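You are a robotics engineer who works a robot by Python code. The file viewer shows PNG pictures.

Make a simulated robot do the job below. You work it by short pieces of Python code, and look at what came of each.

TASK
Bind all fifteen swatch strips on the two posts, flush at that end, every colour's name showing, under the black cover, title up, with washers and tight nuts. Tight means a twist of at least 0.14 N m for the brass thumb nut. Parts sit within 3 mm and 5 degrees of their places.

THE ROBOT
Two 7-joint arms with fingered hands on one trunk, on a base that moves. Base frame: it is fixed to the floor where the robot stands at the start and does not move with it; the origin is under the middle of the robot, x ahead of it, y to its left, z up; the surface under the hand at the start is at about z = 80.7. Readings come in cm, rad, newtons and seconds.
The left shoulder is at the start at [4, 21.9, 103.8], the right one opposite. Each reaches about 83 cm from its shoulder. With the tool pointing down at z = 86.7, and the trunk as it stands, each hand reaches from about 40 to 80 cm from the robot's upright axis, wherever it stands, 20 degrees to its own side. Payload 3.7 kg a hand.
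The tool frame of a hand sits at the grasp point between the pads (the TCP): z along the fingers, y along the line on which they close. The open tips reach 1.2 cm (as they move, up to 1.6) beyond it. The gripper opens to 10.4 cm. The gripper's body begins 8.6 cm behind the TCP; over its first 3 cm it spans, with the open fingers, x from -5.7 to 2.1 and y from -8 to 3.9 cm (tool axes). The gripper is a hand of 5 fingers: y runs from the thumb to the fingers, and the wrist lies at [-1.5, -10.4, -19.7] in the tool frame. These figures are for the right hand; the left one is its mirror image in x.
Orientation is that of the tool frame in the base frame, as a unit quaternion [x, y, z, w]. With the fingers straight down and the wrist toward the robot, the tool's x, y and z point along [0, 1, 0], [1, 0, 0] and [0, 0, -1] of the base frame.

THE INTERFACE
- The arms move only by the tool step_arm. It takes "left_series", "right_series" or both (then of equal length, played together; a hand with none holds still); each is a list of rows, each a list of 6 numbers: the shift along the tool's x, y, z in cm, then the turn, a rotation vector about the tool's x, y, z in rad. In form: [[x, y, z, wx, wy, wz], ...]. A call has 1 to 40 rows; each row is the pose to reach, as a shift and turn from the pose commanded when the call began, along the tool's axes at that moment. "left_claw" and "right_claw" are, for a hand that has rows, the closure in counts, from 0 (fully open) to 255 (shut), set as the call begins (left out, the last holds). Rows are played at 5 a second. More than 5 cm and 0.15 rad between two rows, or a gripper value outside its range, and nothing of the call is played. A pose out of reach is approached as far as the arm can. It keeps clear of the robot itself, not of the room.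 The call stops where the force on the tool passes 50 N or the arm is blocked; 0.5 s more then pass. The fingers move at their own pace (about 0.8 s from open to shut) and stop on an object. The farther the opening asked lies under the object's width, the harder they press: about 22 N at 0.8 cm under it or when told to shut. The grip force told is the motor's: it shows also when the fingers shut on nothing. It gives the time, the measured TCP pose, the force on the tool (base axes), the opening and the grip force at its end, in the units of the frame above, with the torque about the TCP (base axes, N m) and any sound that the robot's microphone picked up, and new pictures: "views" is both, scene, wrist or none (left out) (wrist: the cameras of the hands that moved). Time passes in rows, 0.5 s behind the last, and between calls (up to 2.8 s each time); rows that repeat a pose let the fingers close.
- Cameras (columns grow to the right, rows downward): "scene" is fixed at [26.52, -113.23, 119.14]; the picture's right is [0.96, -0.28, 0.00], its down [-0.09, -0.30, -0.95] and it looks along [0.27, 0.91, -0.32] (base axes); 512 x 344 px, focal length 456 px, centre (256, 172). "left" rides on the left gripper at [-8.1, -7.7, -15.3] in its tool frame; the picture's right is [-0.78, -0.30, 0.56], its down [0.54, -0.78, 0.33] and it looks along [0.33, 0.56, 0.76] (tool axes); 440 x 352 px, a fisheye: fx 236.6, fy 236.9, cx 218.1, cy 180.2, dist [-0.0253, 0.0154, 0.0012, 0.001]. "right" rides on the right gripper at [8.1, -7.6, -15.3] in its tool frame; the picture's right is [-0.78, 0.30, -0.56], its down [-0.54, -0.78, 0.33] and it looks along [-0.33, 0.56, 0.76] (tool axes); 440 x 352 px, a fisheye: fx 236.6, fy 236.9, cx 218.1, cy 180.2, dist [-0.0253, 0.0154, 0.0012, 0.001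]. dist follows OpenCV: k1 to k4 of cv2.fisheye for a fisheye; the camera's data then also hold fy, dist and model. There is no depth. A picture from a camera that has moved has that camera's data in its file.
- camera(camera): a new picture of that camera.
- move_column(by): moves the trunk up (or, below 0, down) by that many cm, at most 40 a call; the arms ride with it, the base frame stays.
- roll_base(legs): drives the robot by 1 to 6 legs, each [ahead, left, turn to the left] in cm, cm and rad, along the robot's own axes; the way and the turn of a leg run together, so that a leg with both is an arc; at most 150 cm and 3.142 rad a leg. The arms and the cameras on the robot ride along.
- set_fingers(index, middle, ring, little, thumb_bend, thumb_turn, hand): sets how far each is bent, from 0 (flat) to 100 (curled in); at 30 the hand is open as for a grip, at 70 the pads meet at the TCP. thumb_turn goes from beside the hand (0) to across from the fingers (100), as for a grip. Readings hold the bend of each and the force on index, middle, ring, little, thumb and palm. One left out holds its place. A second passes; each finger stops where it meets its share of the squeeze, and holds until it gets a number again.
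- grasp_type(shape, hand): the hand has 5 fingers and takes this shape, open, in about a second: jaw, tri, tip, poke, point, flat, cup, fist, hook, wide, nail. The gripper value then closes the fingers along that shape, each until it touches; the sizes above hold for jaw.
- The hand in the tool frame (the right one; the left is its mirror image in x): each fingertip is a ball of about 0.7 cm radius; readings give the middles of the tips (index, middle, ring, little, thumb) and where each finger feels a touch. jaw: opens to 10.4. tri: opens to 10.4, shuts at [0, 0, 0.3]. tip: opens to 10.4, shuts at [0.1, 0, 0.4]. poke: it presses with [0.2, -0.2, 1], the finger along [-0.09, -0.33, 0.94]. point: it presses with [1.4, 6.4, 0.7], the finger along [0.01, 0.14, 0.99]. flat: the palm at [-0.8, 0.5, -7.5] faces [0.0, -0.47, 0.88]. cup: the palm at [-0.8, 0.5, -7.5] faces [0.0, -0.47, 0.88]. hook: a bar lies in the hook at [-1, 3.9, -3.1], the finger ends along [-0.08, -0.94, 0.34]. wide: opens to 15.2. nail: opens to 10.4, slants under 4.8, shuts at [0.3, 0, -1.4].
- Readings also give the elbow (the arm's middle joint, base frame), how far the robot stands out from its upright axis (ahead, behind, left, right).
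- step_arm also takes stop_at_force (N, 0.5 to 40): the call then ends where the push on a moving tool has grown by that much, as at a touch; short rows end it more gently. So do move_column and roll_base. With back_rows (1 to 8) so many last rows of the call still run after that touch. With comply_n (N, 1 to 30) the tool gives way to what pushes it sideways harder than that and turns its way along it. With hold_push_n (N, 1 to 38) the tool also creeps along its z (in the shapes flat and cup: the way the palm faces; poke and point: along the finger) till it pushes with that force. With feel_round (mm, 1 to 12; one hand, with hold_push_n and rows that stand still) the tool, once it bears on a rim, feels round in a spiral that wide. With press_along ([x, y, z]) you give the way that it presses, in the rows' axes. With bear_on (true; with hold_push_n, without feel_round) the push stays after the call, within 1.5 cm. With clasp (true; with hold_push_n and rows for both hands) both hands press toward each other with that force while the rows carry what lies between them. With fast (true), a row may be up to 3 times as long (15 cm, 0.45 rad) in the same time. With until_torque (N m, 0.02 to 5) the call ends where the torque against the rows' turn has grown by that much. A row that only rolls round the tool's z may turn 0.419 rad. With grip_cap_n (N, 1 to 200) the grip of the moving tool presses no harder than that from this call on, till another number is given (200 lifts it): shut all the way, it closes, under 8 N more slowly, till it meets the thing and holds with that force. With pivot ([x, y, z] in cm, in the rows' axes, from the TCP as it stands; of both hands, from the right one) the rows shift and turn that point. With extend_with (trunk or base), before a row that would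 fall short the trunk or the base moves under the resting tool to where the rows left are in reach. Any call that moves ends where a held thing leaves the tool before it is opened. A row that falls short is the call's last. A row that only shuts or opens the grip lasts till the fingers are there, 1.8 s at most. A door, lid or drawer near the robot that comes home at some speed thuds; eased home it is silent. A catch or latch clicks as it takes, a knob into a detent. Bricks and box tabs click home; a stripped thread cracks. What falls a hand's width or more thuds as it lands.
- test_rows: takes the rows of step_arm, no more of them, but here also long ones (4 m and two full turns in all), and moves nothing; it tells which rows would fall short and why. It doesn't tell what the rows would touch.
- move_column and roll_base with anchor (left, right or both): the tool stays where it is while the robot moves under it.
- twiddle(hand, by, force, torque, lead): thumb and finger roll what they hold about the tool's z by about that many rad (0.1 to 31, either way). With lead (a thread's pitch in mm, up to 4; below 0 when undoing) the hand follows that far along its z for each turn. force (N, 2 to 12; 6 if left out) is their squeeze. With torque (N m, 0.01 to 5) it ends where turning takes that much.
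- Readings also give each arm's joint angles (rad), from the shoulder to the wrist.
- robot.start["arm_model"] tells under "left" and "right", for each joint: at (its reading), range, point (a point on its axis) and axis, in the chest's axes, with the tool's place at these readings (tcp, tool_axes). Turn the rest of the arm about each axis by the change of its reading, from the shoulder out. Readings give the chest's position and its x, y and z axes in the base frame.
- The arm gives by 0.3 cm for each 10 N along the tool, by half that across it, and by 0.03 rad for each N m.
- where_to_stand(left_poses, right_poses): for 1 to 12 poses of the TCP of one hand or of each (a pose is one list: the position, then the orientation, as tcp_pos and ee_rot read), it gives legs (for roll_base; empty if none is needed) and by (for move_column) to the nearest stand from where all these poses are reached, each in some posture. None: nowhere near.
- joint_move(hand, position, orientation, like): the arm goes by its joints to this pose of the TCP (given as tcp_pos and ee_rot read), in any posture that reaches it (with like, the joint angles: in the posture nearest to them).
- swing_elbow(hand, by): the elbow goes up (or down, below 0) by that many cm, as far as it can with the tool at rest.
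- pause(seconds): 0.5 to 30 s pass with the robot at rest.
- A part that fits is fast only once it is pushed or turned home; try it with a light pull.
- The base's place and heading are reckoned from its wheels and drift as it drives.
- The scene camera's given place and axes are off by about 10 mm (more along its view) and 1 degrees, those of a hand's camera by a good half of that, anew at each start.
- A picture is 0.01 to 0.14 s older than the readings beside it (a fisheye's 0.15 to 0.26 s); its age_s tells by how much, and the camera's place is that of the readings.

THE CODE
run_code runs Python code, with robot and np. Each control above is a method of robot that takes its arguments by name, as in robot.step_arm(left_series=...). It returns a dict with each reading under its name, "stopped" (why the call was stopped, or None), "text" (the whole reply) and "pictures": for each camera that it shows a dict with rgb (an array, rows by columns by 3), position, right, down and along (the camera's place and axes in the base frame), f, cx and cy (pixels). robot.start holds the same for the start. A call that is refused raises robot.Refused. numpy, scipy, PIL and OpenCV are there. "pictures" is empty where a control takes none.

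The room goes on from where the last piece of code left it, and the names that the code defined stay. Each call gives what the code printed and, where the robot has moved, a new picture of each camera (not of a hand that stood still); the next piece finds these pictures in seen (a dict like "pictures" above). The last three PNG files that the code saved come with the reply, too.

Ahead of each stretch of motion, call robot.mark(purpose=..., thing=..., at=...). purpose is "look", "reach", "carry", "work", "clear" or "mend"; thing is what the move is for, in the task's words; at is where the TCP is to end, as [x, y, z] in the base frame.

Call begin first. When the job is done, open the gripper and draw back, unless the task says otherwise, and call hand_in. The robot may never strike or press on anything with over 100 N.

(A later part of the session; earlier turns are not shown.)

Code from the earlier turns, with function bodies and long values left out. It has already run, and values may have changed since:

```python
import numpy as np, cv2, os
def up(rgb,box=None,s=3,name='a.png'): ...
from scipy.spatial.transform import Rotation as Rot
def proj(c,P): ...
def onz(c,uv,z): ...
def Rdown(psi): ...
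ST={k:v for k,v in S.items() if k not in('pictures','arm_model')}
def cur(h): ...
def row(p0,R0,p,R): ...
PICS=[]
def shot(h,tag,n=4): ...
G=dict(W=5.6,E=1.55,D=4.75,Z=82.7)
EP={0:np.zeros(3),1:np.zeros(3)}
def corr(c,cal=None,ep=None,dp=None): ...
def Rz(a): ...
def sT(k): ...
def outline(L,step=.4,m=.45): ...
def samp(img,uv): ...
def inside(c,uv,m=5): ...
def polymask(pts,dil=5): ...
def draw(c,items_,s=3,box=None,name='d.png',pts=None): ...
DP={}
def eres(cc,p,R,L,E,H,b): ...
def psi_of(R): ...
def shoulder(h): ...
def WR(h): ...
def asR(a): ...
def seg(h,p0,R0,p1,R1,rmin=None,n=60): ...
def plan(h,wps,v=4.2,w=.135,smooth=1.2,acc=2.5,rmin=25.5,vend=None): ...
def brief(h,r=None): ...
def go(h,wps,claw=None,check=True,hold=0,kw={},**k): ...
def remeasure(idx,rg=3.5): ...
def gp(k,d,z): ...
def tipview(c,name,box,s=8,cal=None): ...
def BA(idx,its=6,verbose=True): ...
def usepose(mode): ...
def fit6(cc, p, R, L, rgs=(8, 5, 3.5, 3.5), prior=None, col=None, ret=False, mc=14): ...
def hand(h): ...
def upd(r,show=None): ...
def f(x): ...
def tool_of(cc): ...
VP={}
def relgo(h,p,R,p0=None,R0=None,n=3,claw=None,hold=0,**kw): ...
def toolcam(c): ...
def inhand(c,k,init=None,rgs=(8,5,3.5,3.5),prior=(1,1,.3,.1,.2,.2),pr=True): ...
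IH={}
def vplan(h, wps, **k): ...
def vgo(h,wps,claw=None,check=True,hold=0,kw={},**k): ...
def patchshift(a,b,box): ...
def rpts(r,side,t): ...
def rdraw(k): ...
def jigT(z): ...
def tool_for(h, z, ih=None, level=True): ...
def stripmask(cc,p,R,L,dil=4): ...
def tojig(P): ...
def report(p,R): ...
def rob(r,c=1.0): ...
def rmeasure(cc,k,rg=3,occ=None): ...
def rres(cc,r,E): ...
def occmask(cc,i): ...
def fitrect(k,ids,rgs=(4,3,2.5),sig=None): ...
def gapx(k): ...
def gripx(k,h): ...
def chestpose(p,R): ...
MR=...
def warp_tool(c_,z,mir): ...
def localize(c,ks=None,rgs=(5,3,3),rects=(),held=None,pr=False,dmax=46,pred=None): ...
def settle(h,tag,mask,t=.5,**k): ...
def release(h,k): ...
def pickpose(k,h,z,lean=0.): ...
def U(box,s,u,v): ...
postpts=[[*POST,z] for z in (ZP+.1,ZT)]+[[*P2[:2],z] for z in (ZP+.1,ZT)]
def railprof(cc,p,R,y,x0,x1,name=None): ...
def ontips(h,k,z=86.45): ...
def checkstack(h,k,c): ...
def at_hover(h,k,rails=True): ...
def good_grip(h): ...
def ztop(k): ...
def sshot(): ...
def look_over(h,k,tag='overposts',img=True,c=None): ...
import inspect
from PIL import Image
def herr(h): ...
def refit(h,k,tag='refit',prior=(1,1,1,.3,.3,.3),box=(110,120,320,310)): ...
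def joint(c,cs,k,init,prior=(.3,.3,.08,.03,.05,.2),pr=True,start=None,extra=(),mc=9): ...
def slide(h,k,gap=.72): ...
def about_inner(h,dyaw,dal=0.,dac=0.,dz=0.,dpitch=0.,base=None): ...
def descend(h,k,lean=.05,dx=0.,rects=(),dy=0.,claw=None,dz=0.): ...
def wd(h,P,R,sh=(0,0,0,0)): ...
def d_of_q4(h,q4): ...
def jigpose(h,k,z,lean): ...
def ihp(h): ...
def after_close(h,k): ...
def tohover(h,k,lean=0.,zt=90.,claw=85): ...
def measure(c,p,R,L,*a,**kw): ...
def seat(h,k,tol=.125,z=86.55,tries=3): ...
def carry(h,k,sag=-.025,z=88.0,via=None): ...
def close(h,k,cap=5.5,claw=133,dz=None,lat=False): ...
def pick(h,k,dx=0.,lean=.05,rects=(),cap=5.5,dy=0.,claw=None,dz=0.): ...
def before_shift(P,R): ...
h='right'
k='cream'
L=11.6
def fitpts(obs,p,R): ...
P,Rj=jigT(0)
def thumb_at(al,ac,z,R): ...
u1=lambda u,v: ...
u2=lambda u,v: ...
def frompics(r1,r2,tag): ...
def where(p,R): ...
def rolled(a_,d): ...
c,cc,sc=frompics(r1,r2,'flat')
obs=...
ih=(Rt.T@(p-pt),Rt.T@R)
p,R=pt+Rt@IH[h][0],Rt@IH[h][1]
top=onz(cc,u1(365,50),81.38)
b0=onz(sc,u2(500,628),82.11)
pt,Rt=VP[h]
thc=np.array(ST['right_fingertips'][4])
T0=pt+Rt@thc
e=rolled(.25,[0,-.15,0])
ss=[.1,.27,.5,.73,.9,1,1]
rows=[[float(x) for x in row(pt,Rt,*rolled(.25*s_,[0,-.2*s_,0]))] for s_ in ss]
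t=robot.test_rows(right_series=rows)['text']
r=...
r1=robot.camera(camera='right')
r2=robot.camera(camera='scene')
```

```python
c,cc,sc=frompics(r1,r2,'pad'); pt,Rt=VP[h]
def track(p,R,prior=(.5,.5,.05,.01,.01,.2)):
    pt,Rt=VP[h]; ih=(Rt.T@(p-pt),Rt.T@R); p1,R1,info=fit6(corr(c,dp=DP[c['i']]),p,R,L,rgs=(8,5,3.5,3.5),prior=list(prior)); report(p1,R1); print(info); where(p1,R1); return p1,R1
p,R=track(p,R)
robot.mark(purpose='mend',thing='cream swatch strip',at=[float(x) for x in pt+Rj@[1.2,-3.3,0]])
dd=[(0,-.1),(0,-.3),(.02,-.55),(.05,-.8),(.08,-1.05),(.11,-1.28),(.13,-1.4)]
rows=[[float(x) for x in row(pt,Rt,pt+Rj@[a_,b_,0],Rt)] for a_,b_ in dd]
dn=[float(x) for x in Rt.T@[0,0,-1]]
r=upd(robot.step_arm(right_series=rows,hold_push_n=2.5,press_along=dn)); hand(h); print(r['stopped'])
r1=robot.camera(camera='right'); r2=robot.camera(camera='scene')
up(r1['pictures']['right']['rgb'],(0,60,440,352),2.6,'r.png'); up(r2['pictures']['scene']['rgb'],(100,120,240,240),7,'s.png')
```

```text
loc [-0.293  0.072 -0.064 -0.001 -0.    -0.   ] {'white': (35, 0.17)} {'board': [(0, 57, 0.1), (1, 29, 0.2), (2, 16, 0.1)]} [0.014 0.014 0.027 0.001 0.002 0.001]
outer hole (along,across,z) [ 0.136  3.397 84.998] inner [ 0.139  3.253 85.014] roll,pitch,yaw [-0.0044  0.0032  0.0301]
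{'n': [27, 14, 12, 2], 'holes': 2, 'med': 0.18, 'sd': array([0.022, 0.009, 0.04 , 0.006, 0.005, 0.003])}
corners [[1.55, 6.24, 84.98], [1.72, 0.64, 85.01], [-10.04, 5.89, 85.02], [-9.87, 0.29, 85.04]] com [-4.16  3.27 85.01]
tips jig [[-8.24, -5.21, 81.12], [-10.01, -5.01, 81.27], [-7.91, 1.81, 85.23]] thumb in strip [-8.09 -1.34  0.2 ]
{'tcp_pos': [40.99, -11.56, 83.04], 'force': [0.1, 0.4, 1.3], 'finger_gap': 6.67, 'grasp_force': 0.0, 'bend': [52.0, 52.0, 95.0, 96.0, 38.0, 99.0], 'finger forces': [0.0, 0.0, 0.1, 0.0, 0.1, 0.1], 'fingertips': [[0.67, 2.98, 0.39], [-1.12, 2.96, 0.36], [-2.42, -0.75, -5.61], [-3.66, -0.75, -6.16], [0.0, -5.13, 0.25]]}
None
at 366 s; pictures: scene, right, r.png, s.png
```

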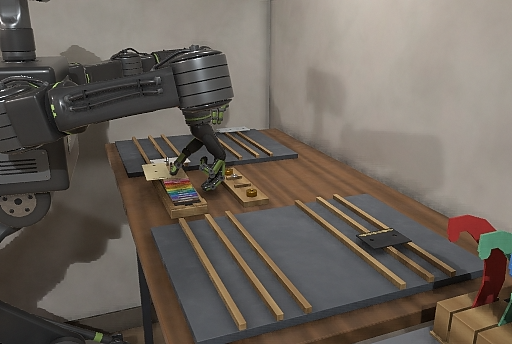

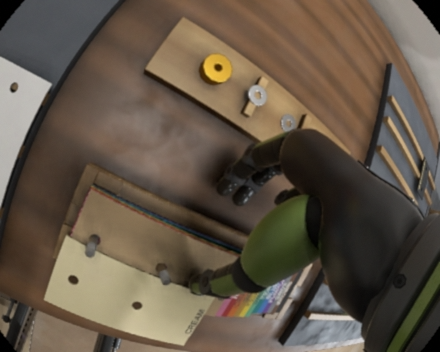

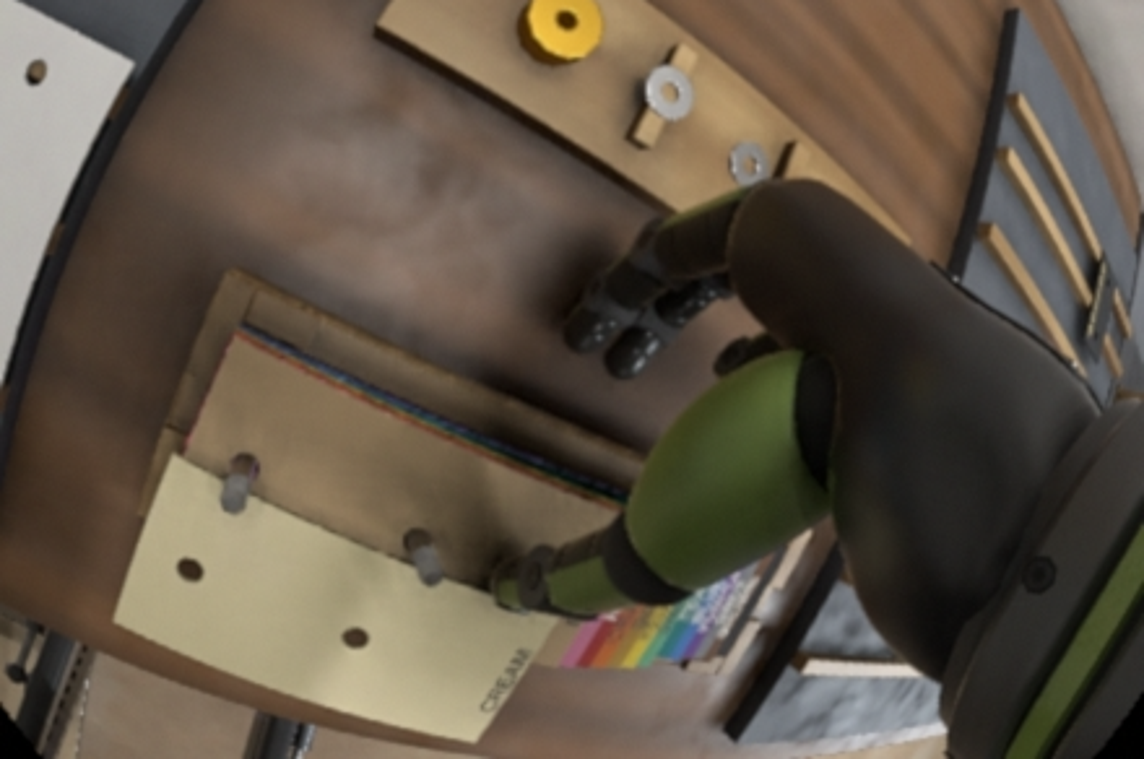

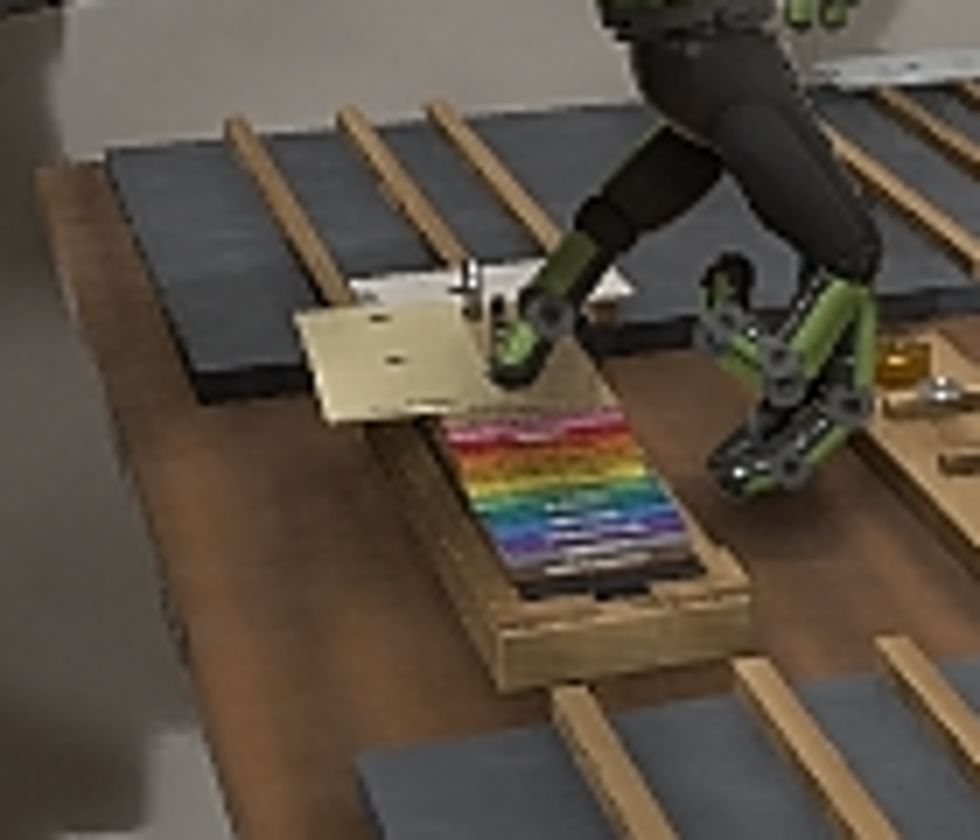

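```python
c,cc,sc=frompics(r1,r2,'slid'); pt,Rt=VP[h]
obs=[(cc,[1.5,-2.8,0],u1(174,453)),(cc,[1.5,2.8,0],u1(113,622)),(cc,[1.5-L,2.8,0],u1(476,742)),(cc,[0,0,0],u1(190,569)),(cc,[-4.8,0,0],u1(355,637)),(sc,[1.5,2.8,0],u2(295,314)),(sc,[1.5-L,2.8,0],u2(327,420))]
p,R=fitpts(obs,p,R); p,R=track(p,R,prior=(.3,.3,.05,.05,.02,.1))
draw(cc,[(p,R,L)],s=6,box=(30,200,250,352),name='r.png',pts=postpts); draw(sc,[(p,R,L),(*jigT(84.8),12.4)],s=14,box=(135,140,215,210),name='s.png',pts=postpts)
print(r['text'][r['text'].find('right_tcp'):][:1200])
```

```text
loc [-0.168  0.142 -0.136 -0.002 -0.001 -0.   ] {'white': (32, 0.17)} {'board': [(0, 50, 0.1), (1, 25, 0.3), (2, 16, 0.2)]} [0.014 0.013 0.027 0.002 0.002 0.001]
res [-0.2 -0.2  0.   0.  -0.2  0.1  0.2  0.2  0.2 -0.1 -0.   0.1  0.  -0.1]
outer hole (along,across,z) [ 0.437  3.29  84.959] inner [ 0.447  3.589 84.975] roll,pitch,yaw [-0.0104  0.0035 -0.0625]
{'n': [27, 17, 12, 7], 'holes': 2, 'med': 0.16, 'sd': array([0.026, 0.009, 0.041, 0.005, 0.005, 0.003])}
corners [[2.11, 5.99, 84.93], [1.76, 0.4, 84.98], [-9.47, 6.71, 84.96], [-9.82, 1.13, 85.02]] com [-3.85  3.56 84.97]
tips jig [[-8.1, -6.71, 81.03], [-9.87, -6.52, 81.17], [-7.77, 0.29, 85.16]] thumb in strip [-8.01 -3.5   0.14]
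right_tcp_pos: [40.99, -11.56, 83.04]
right_ee_rot: [0.692, 0.675, -0.199, -0.16]
right_force: [0.1, 0.4, 1.3]
right_torque: [0.02, 0.05, 0.01]
right_finger_gap: 6.67
right_grasp_force: 0.0
right_shape: fingers
right_bend: [52.0, 52.0, 95.0, 96.0, 38.0, 99.0]
right_finger forces: [0.0, 0.0, 0.1, 0.0, 0.1, 0.1]
right_fingertips: [[0.67, 2.98, 0.39], [-1.12, 2.96, 0.36], [-2.42, -0.75, -5.61], [-3.66, -0.75, -6.16], [0.0, -5.13, 0.25]]
right_joint angles: [1.796, 0.38, -1.742, 1.955, -1.545, 1.471, -1.576]
right_elbow: [38.5, -41.24, 109.78]
right joints allow a turn about the tool's z of: [2.269, -1.222]
trunk travel left (down, up): [-27.1, 20.0]
robot x, y, heading: [4.84, -9.15, -0.001]
stands out: [57.0, 41.0, 65.4, 37.8]
chest position: [5.24, -8.79, 103.29]
chest axes: [[1.0, -0.0005, -0.0019], [0.0004, 1.0, -0.0019], [0.002, 0.0019, 1.0]]
at 366 s; pictures: r.png, s.png
```

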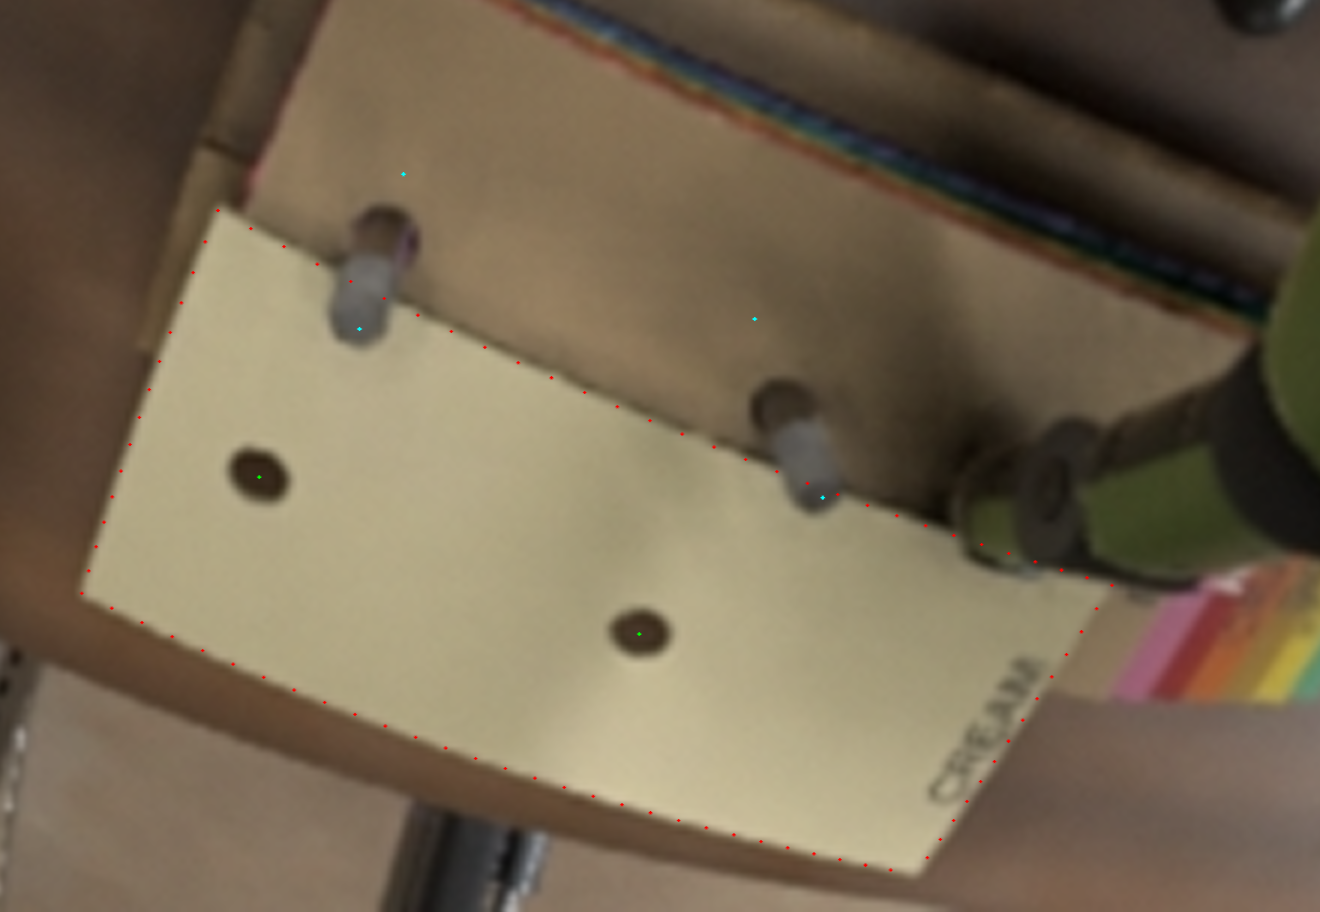

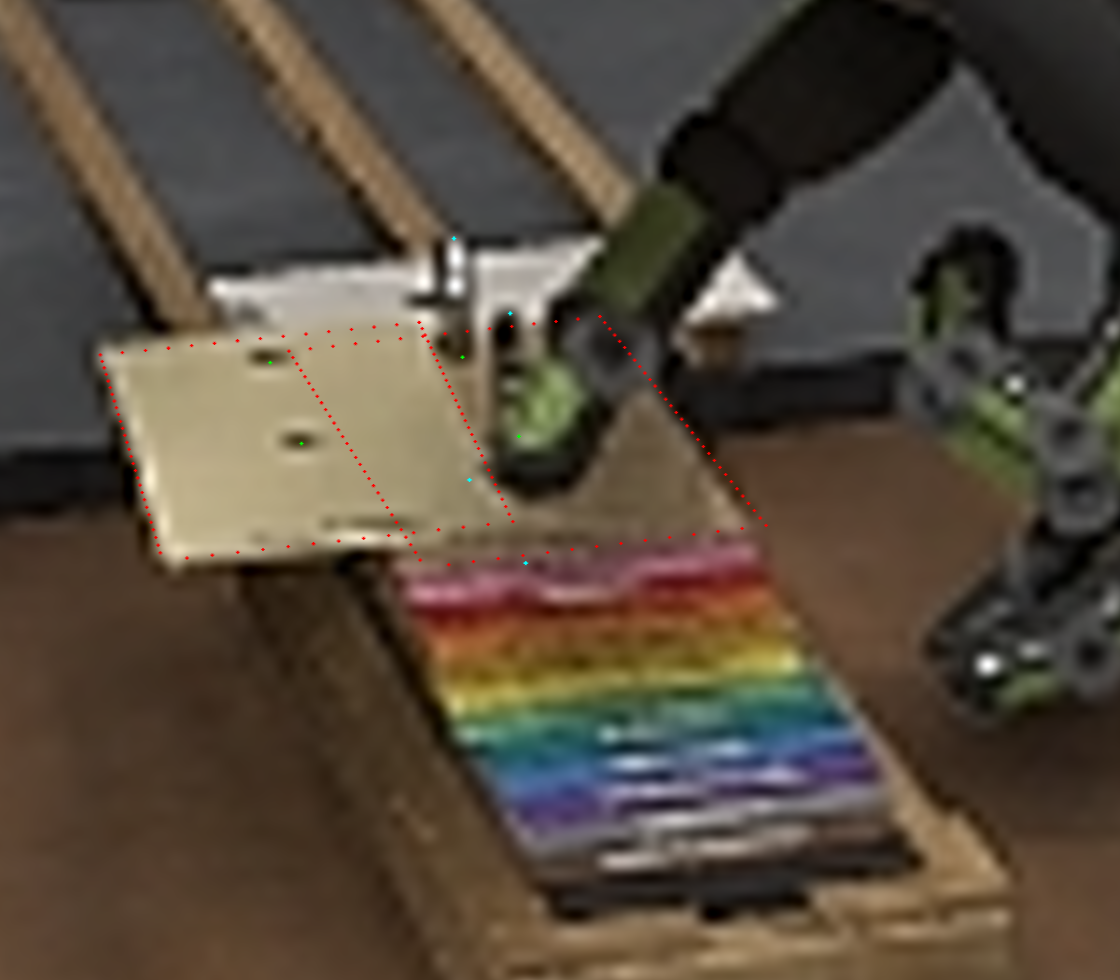

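```python
pt,Rt=VP[h]; thc=np.array(ST['right_fingertips'][4]); T0=pt+Rt@thc
robot.mark(purpose='mend',thing='cream swatch strip',at=[float(x) for x in rolled(-.04,[0,1.5,-.2])[0]])
seq=[(0,[0,.08,.2]),(-.015,[0,.8,.22]),(-.03,[0,1.45,.12]),(-.04,[0,1.55,-.2]),(-.04,[0,1.55,-.25])]
rows=[[float(x) for x in row(pt,Rt,*rolled(a_,d_))] for a_,d_ in seq]
r=upd(robot.step_arm(right_series=rows)); hand(h); print(r['stopped'])
def look2(tag,prior=(.5,.5,.05,.03,.01,.2),pred=None):
    global c,cc,sc,p,R,pt,Rt,r1,r2
    r1=robot.camera(camera=h); r2=robot.camera(camera='scene'); c,cc,sc=frompics(r1,r2,tag); pt,Rt=VP[h]
    p,R=track(*(pred or (p,R)),prior=prior)
    draw(cc,[(p,R,L)],s=4,box=(20,130,320,352),name='r.png',pts=postpts); draw(sc,[(p,R,L)],s=10,box=(125,135,225,210),name='s.png',pts=postpts)
look2('repinned')
```

```text
{'tcp_pos': [39.34, -11.73, 83.0], 'force': [0.2, 0.8, 2.7], 'finger_gap': 6.87, 'grasp_force': 0.1, 'bend': [52.0, 52.0, 95.0, 96.0, 38.0, 99.0], 'finger forces': [0.1, 0.0, 0.1, 0.1, 0.0, 0.0], 'fingertips': [[0.67, 2.98, 0.39], [-1.12, 2.96, 0.36], [-2.55, -0.66, -5.48], [-3.66, -0.75, -6.16], [-0.1, -5.31, 0.2]]}
None
loc [-0.313  0.127 -0.128 -0.001  0.    -0.001] {'white': (35, 0.19)} {'board': [(0, 57, 0.1), (1, 29, 0.3), (2, 16, 0.1)]} [0.015 0.015 0.028 0.001 0.002 0.001]
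outer hole (along,across,z) [ 0.754  3.593 84.942] inner [ 0.901  4.773 84.904] roll,pitch,yaw [-0.0423 -0.0027 -0.2488]
{'n': [24, 22, 12, 6], 'holes': 2, 'med': 0.22, 'sd': array([0.021, 0.008, 0.042, 0.006, 0.005, 0.003])}
corners [[2.9, 5.94, 84.84], [1.52, 0.51, 85.07], [-8.35, 8.79, 84.75], [-9.72, 3.37, 84.98]] com [-3.41  4.65 84.91]
tips jig [[-8.06, -5.17, 81.05], [-9.84, -4.97, 81.19], [-7.8, 2.12, 85.08]] thumb in strip [-7.93 -3.54  0.05]
at 370 s; pictures: scene, right, r.png, s.png
```

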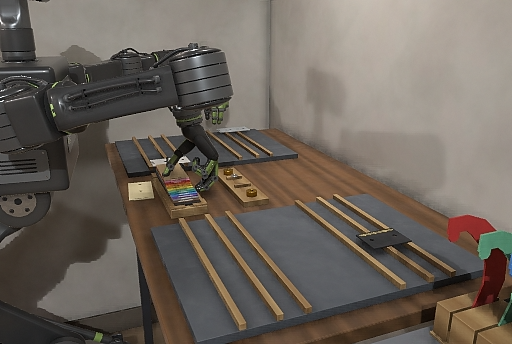

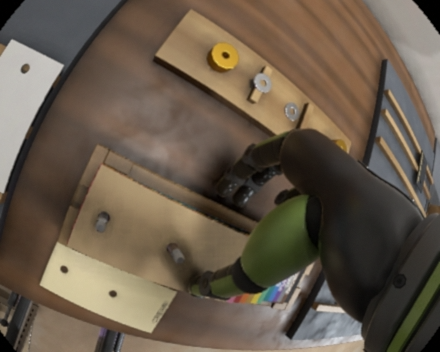

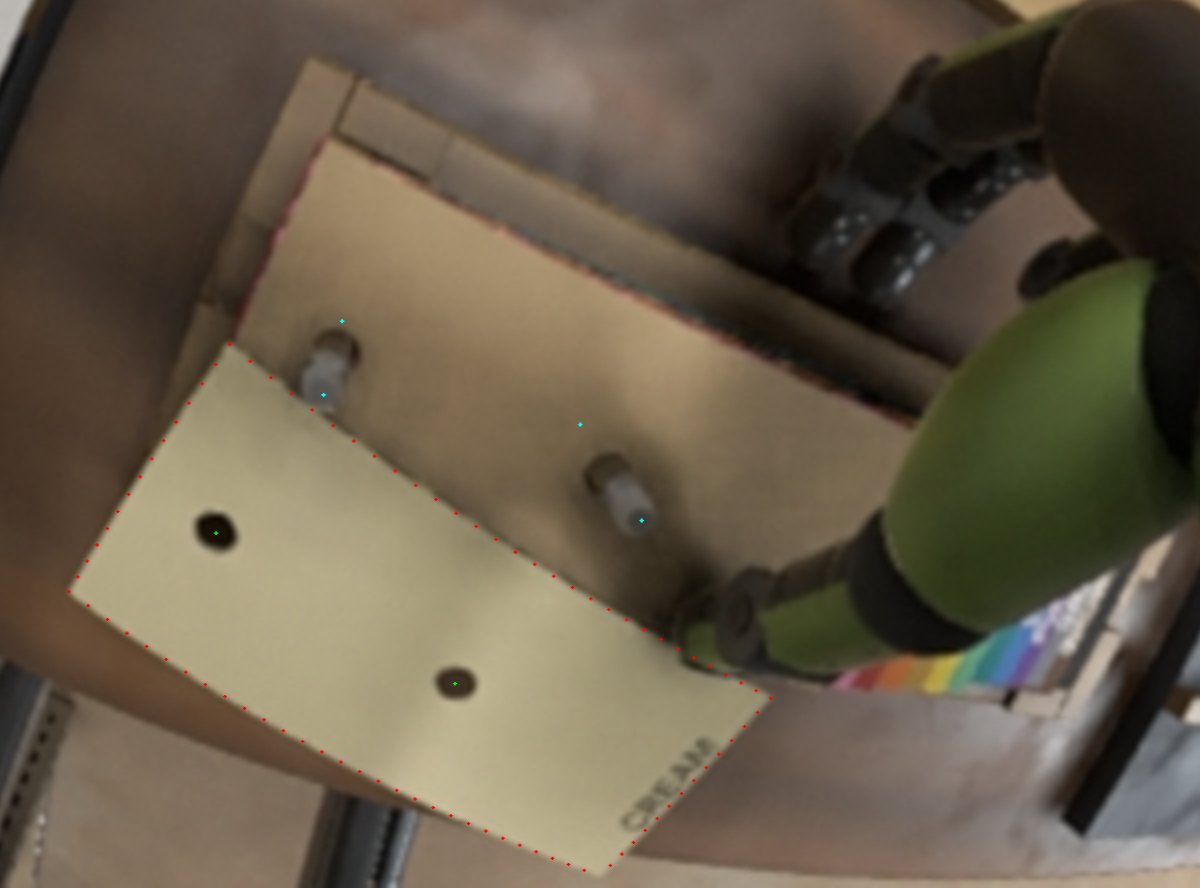

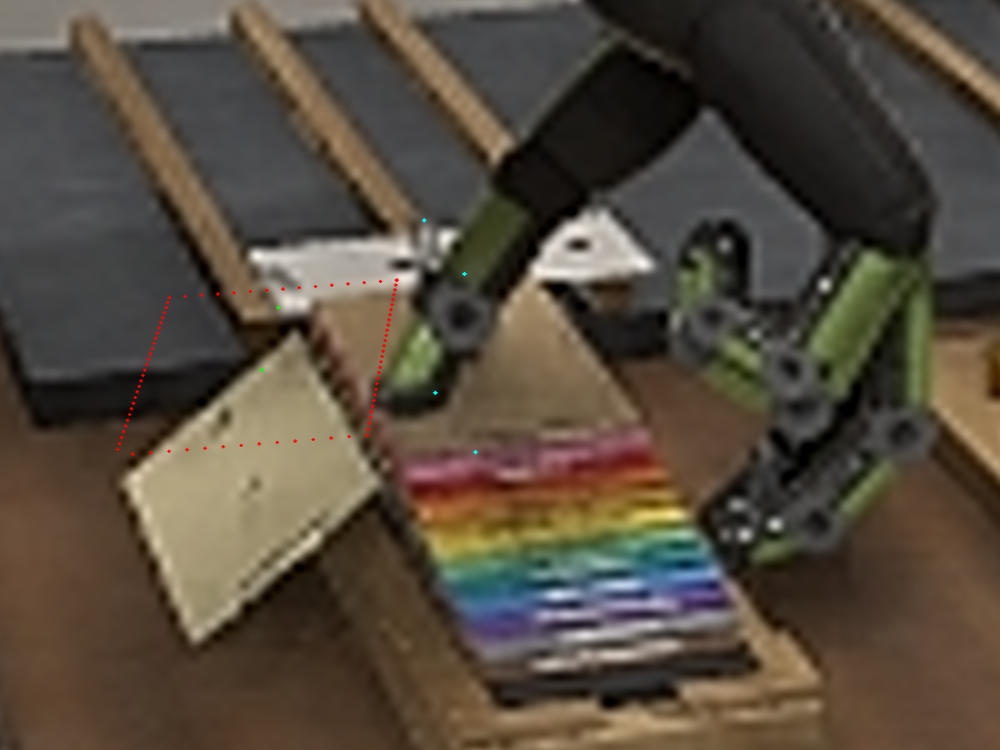

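```python
r1=robot.camera(camera=h); r2=robot.camera(camera='scene')
up(r1['pictures']['right']['rgb'],(0,140,260,352),4.5,'r.png'); up(r2['pictures']['scene']['rgb'],(100,150,220,230),9,'s.png')
```

```text
at 374 s; pictures: r.png, s.png
```

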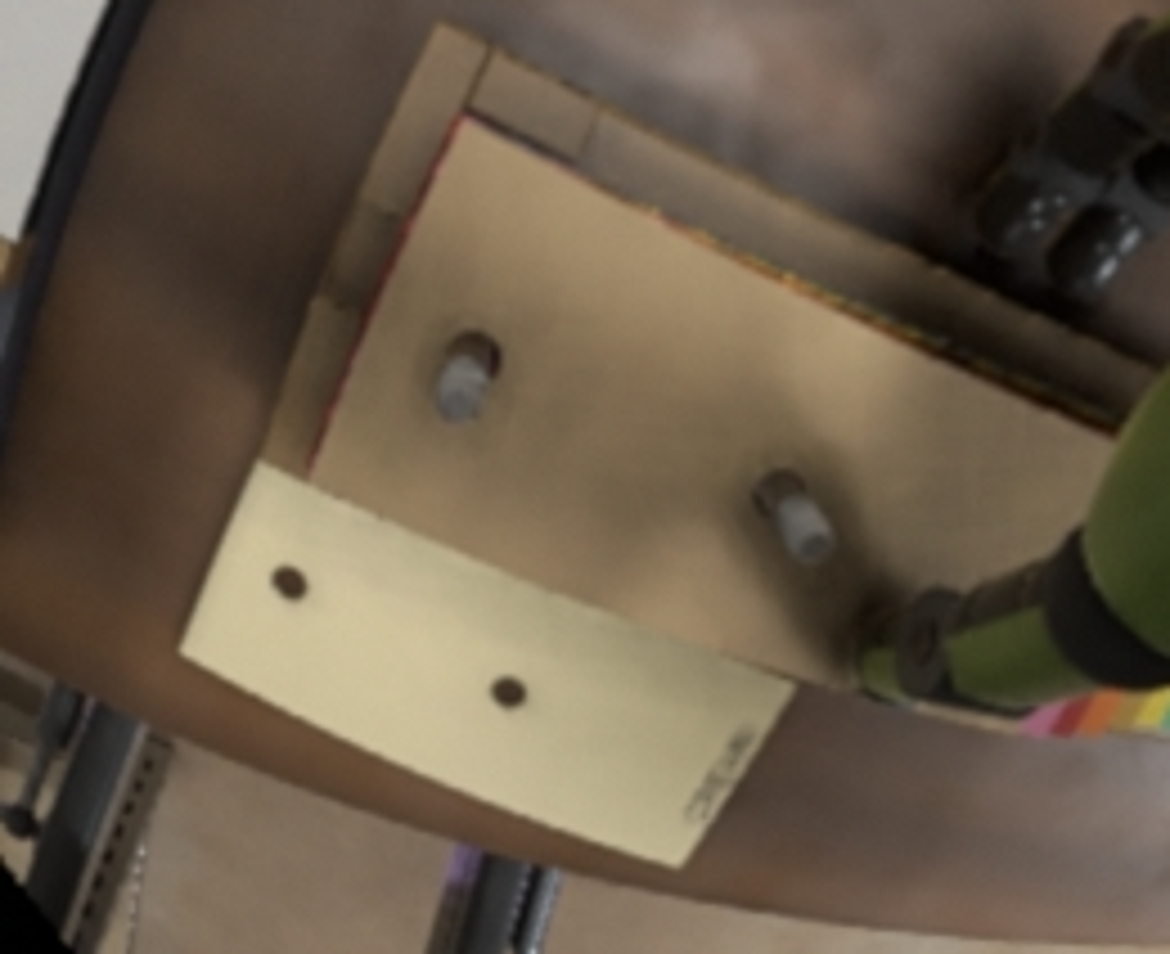

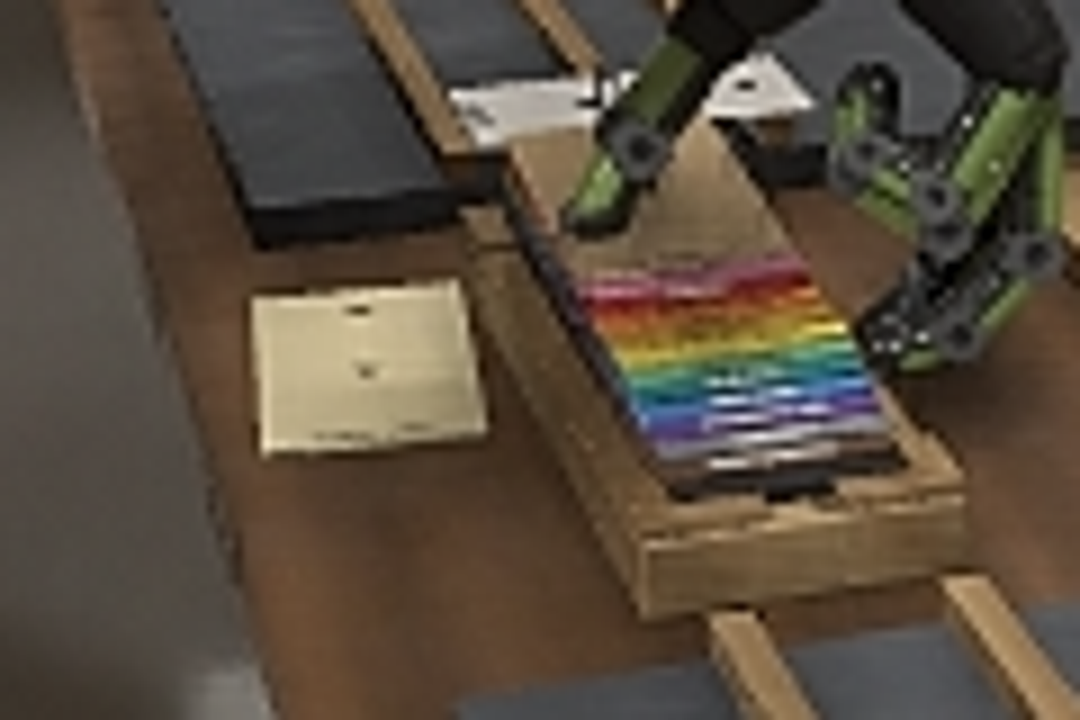

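```python
c,cc,sc=frompics(r1,r2,'ontable'); pt,Rt=VP[h]
u3=lambda u,v:U((0,140),4.5,u,v); u4=lambda u,v:U((100,150),9,u,v)
obs=[(cc,[1.5,2.8,0],u3(180,651)),(cc,[1.5-L,2.8,0],u3(680,867)),(cc,[0,0,0],u3(289,582)),(cc,[-4.8,0,0],u3(508,691)),(sc,[1.5,2.8,0],u4(252,298)),(sc,[1.5,-2.8,0],u4(458,283)),(sc,[1.5-L,-2.8,0],u4(487,429)),(sc,[1.5-L,2.8,0],u4(264,449))]
p,R=fitpts(obs,np.array([28.5,-2.5,80.4]),Rz(1.5)); report(p,R); where(p,R); print(np.round(p,2),np.arctan2(R[1,0],R[0,0])-np.pi/2)
print('edge',[np.round(onz(cc,u3(*q),80.2),2) for q in[(20,660),(170,735),(450,843),(700,897),(1000,937)]])
draw(sc,[(p,R,L)],s=10,box=(115,160,215,225),name='s.png',pts=list(rdraw('block')))
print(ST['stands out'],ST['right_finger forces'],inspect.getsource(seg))
```

```text
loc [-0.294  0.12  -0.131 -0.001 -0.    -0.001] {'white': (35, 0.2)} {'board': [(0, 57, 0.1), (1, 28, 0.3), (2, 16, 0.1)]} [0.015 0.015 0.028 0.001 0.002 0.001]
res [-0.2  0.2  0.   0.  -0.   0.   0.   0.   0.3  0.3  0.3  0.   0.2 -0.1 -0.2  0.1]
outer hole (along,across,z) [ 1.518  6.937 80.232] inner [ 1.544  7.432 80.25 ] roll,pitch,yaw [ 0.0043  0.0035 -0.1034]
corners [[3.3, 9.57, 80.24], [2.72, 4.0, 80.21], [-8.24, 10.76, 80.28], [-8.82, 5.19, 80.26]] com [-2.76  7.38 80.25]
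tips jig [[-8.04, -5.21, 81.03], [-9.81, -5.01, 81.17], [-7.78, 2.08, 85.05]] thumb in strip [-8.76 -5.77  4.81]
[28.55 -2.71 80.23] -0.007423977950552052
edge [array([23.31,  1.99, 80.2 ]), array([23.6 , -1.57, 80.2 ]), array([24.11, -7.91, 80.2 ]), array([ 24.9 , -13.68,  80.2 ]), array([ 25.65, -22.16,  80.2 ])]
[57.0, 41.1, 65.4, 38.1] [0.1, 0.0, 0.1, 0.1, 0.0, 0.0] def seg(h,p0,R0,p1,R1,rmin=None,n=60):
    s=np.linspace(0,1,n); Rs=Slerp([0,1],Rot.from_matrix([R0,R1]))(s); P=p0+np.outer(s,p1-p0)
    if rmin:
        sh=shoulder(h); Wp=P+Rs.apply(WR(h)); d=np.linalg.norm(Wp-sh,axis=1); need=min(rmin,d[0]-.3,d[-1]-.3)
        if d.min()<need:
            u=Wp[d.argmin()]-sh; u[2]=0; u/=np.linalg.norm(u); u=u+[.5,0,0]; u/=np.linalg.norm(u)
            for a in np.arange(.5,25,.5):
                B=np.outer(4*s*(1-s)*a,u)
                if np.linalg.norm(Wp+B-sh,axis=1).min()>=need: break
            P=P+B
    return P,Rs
at 374 s; pictures: s.png
```

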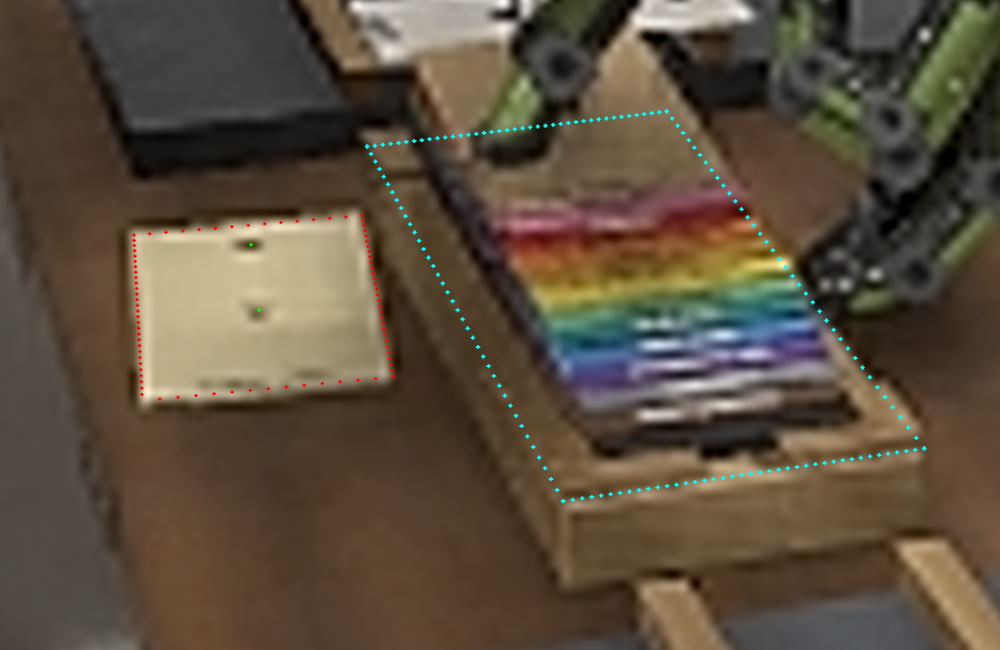

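```python
CR=(p.copy(),R.copy()); pt,Rt=VP[h]
Rn=Rdown(-.007); tgt=np.array([36.5,-7.0,89.3])
robot.mark(purpose='mend',thing='cream swatch strip',at=[26.5,-7.0,81.1])
vgo(h,[(pt+[0,0,3.2],Rt),(np.array([37.5,-9.5,89.5]),Rn@Rot.from_rotvec([-.15,0,0]).as_matrix()),(tgt,Rn)],claw=40,v=2.5,w=.1,smooth=.6); hand(h); print(ST['right_shape'])
r=upd(robot.roll_base(legs=[[-10,0,0]])); print(r['stopped'],ST['robot x, y, heading'],ST['chest position']); hand(h)
EPOCH=2; EP[2]=np.zeros(3)
c=shot(h,'over cream'); c['mask']=MR['pre']|MR['grip']
cc,_=localize(c,rects=['board','block'],pr=True,rgs=(7,5,3,3)); VP[h]=tool_of(cc); print(VP[h][0],cur(h)[0])
draw(cc,[(*CR,L)],s=3,name='r.png',pts=postpts+list(rdraw('block'))+list(rdraw('board')))
```

```text
right t 378.2 p [36.78 -6.99 89.63] psi -0.0029 tilt [ 0.007 -0.007] F [0.0, -0.1, 0.9] gap 8.62 grip 0.1 q [ 2.03  0.18 -1.66  2.31 -1.8   1.61 -1.  ] chest z 103.33
{'tcp_pos': [36.78, -6.99, 89.63], 'force': [0.0, -0.1, 0.9], 'finger_gap': 8.62, 'grasp_force': 0.1, 'bend': [36.0, 37.0, 95.0, 96.0, 38.0, 98.0], 'finger forces': [0.0, 0.0, 0.1, 0.1, 0.0, 0.0], 'fingertips': [[0.95, 5.11, 0.35], [-0.96, 5.04, 0.38], [-2.49, -0.66, -5.62], [-3.66, -0.75, -6.16], [0.05, -5.21, 0.32]]}
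tri
STOPPED: stopped in leg 1: the robot was blocked (the scanner: something stands in an arm's way); the commanded pose is now the measured one
stopped in leg 1: the robot was blocked (the scanner: something stands in an arm's way); the commanded pose is now the measured one [-3.57, -9.62, -0.001] [-3.48, -9.05, 103.42]
{'tcp_pos': [27.92, -7.09, 89.43], 'force': [0.2, -0.3, -0.2], 'finger_gap': 8.62, 'grasp_force': 0.1, 'bend': [36.0, 37.0, 95.0, 96.0, 38.0, 98.0], 'finger forces': [0.0, 0.1, 0.1, 0.0, 0.0, 0.0], 'fingertips': [[0.95, 5.11, 0.35], [-0.96, 5.04, 0.38], [-2.49, -0.66, -5.62], [-3.66, -0.75, -6.16], [0.05, -5.21, 0.32]]}
loc [-0.02   0.212 -0.251  0.001  0.004  0.001] {'white': (58, 0.21)} {'board': [(0, 41, 0.1), (1, 29, 0.2)], 'block': [(1, 25, -0.4)]} [0.031 0.027 0.052 0.001 0.001 0.001]
[27.94484344 -7.08231014 89.32187114] [27.92 -7.09 89.43]
at 384 s; pictures: scene, right, left, r.png
```

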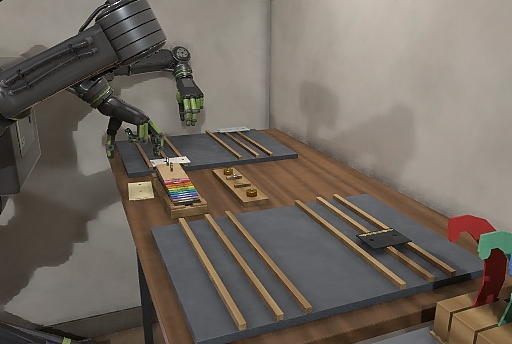

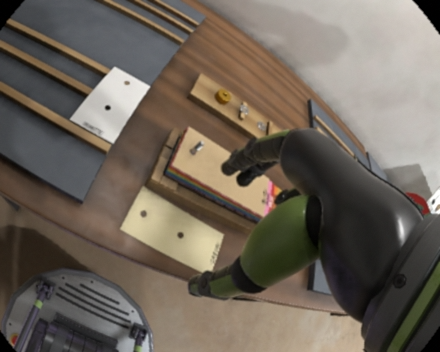

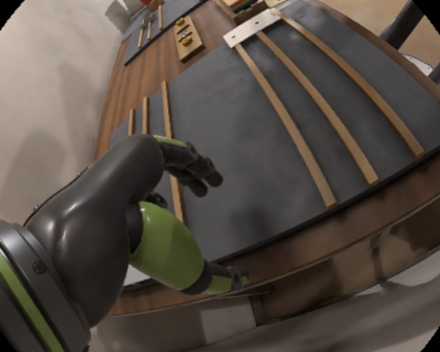

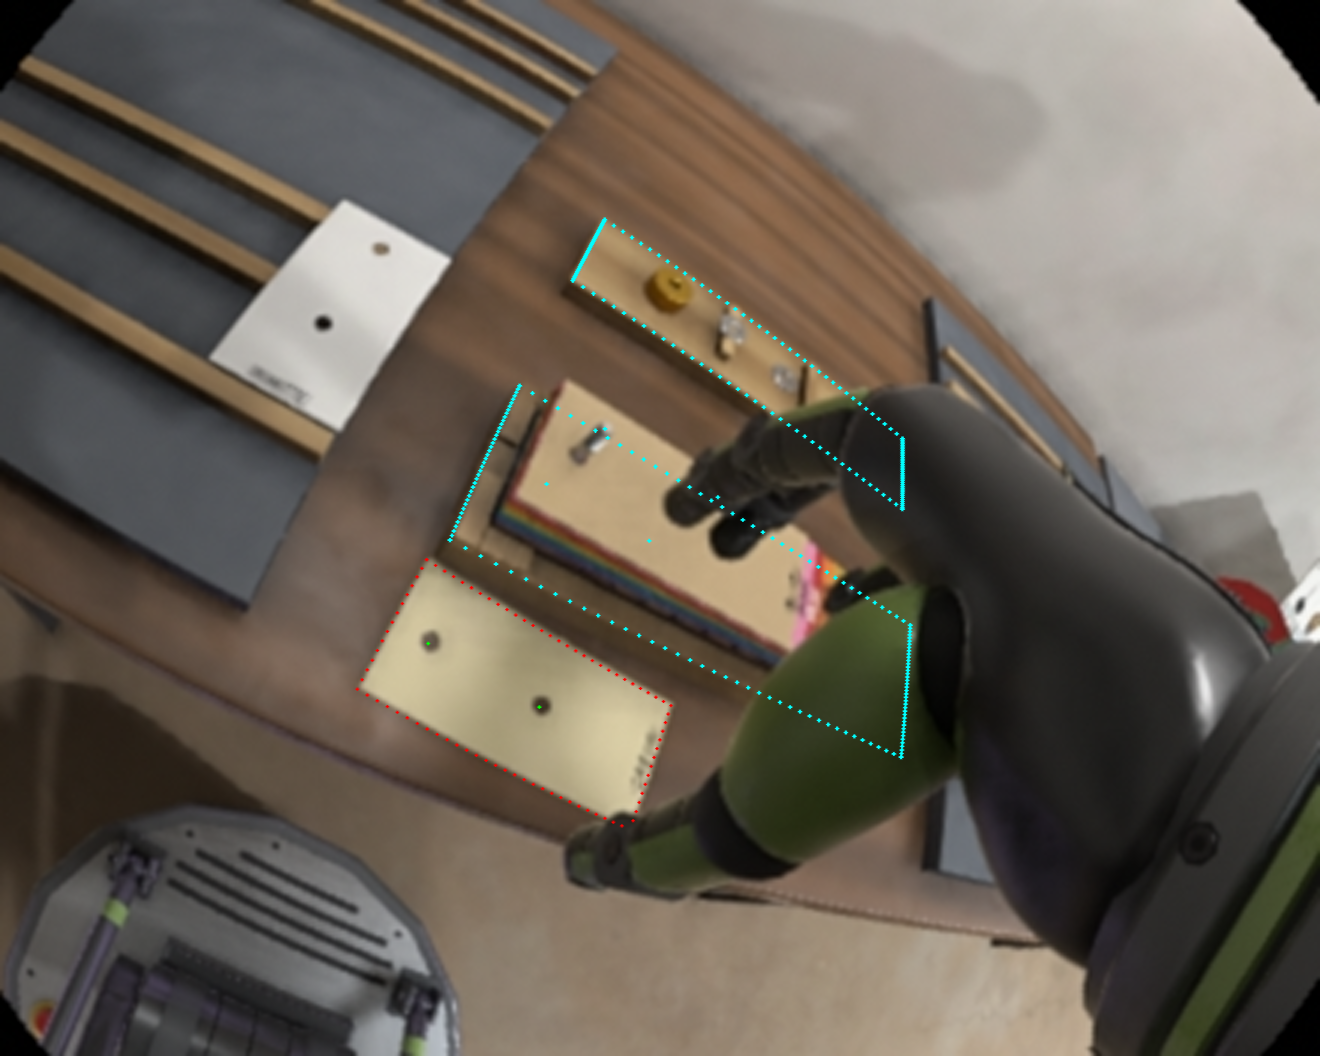

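```python
import inspect
c=shot('right','hover cream again',4); up(c['rgb'],None,2.5,'a.png')
cs=sshot(); up(cs['rgb'],(130,100,400,280),4,'b.png')
hand('right'); print(VP['right'][0],cur('right')[0]); print(G)
```

```text
{'tcp_pos': [27.92, -7.09, 89.43], 'force': [0.2, -0.3, -0.2], 'finger_gap': 8.62, 'grasp_force': 0.1, 'bend': [36.0, 37.0, 95.0, 96.0, 38.0, 98.0], 'finger forces': [0.0, 0.1, 0.1, 0.0, 0.0, 0.0], 'fingertips': [[0.95, 5.11, 0.35], [-0.96, 5.04, 0.38], [-2.49, -0.66, -5.62], [-3.66, -0.75, -6.16], [0.05, -5.21, 0.32]]}
[27.94484344 -7.08231014 89.32187114] [27.92 -7.09 89.43]
{'W': np.float64(5.579693808772231), 'E': np.float64(1.5042288246010163), 'D': np.float64(4.791724475990508), 'Z': np.float64(82.62599087933043)}
at 384 s; pictures: a.png, b.png
```

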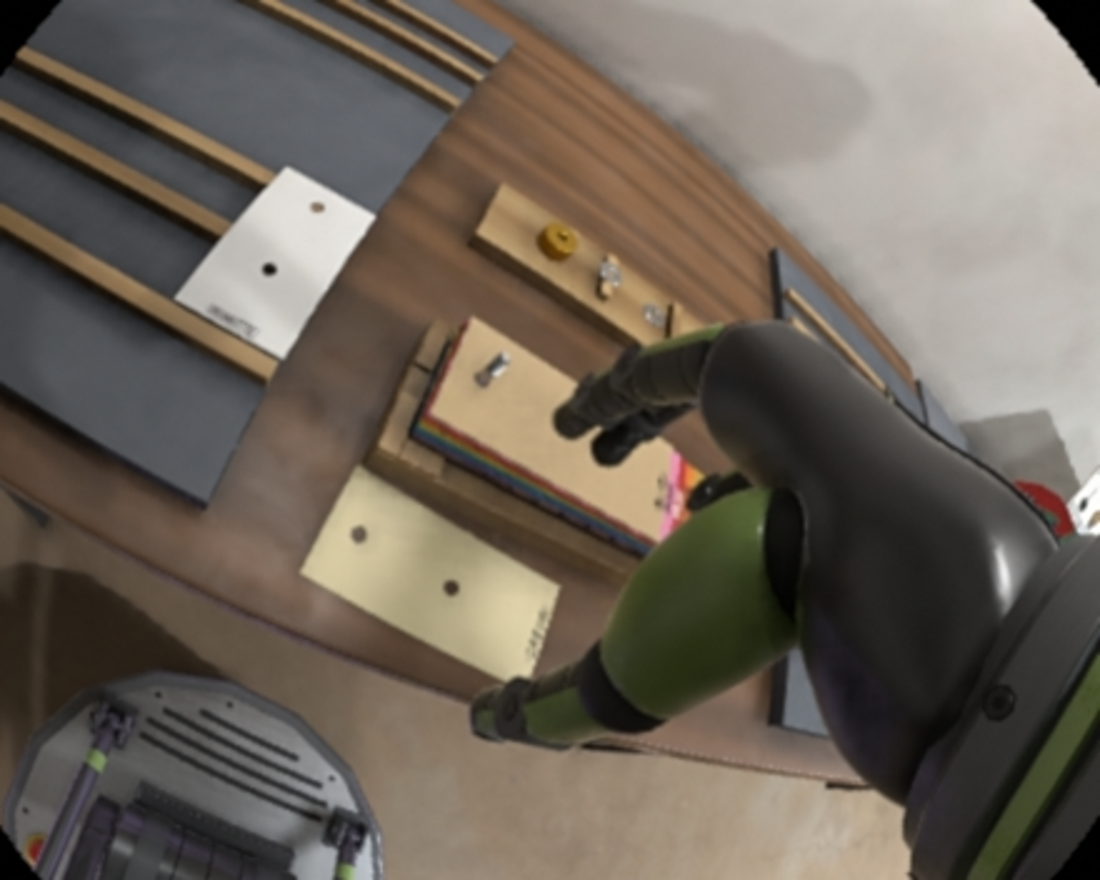

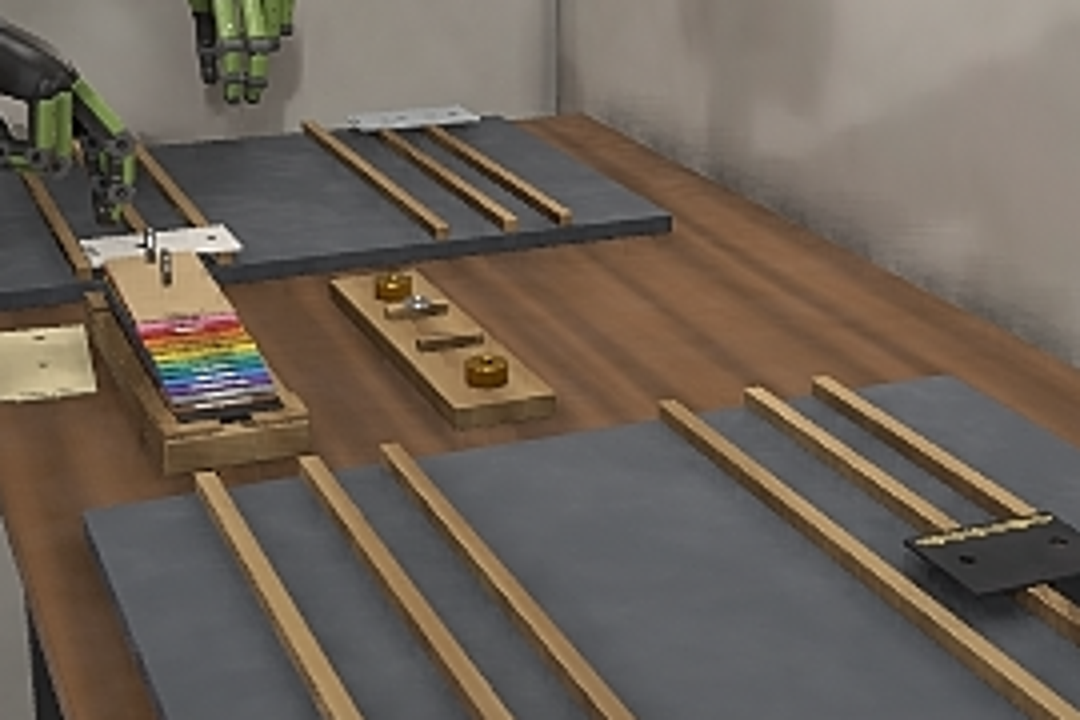

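```python
def gridpic(c_,cs_,name,xt=-.9,s=16,half=(34,24)):
    pt,Rt=tool_of(corr(c_,dp=DP.get(c_['i']))); cs_=dict(cs_); cs_['h']='scene'; sc_=corr(cs_)
    im=cv2.resize(cs_['rgb'],None,fx=s,fy=s,interpolation=cv2.INTER_CUBIC)
    im=np.clip(255*(im/255.)**.7,0,255).astype(np.uint8)
    def UU(u): return tuple(np.round(((np.asarray(u)+.5)*s-.5)).astype(int))
    for y in range(-7,9):
        for z in range(-6,3):
            cv2.circle(im,UU(proj(sc_,pt+Rt@[xt,y,z])),3 if (y%5 or z%5) else 6,(255,0,0) if y and z else (0,255,255),-1)
    for t in c_['tips'][[0,1,4]]: cv2.circle(im,UU(proj(sc_,pt+Rt@t)),5,(255,255,0),-1)
    u=proj(sc_,pt+Rt@[0,1,-2]); b=((u-half)*s).astype(int); e=((u+half)*s).astype(int)
    Image.fromarray(im[b[1]:e[1],b[0]:e[0]]).save(name)
gridpic(PICS[131],PICS[131]['cs'],'a.png'); gridpic(PICS[132],PICS[132]['cs'],'b.png')
DP[145]=DP[144]; gridpic(PICS[145],cs,'c.png')
```

```text
at 384 s; pictures: a.png, b.png, c.png
```

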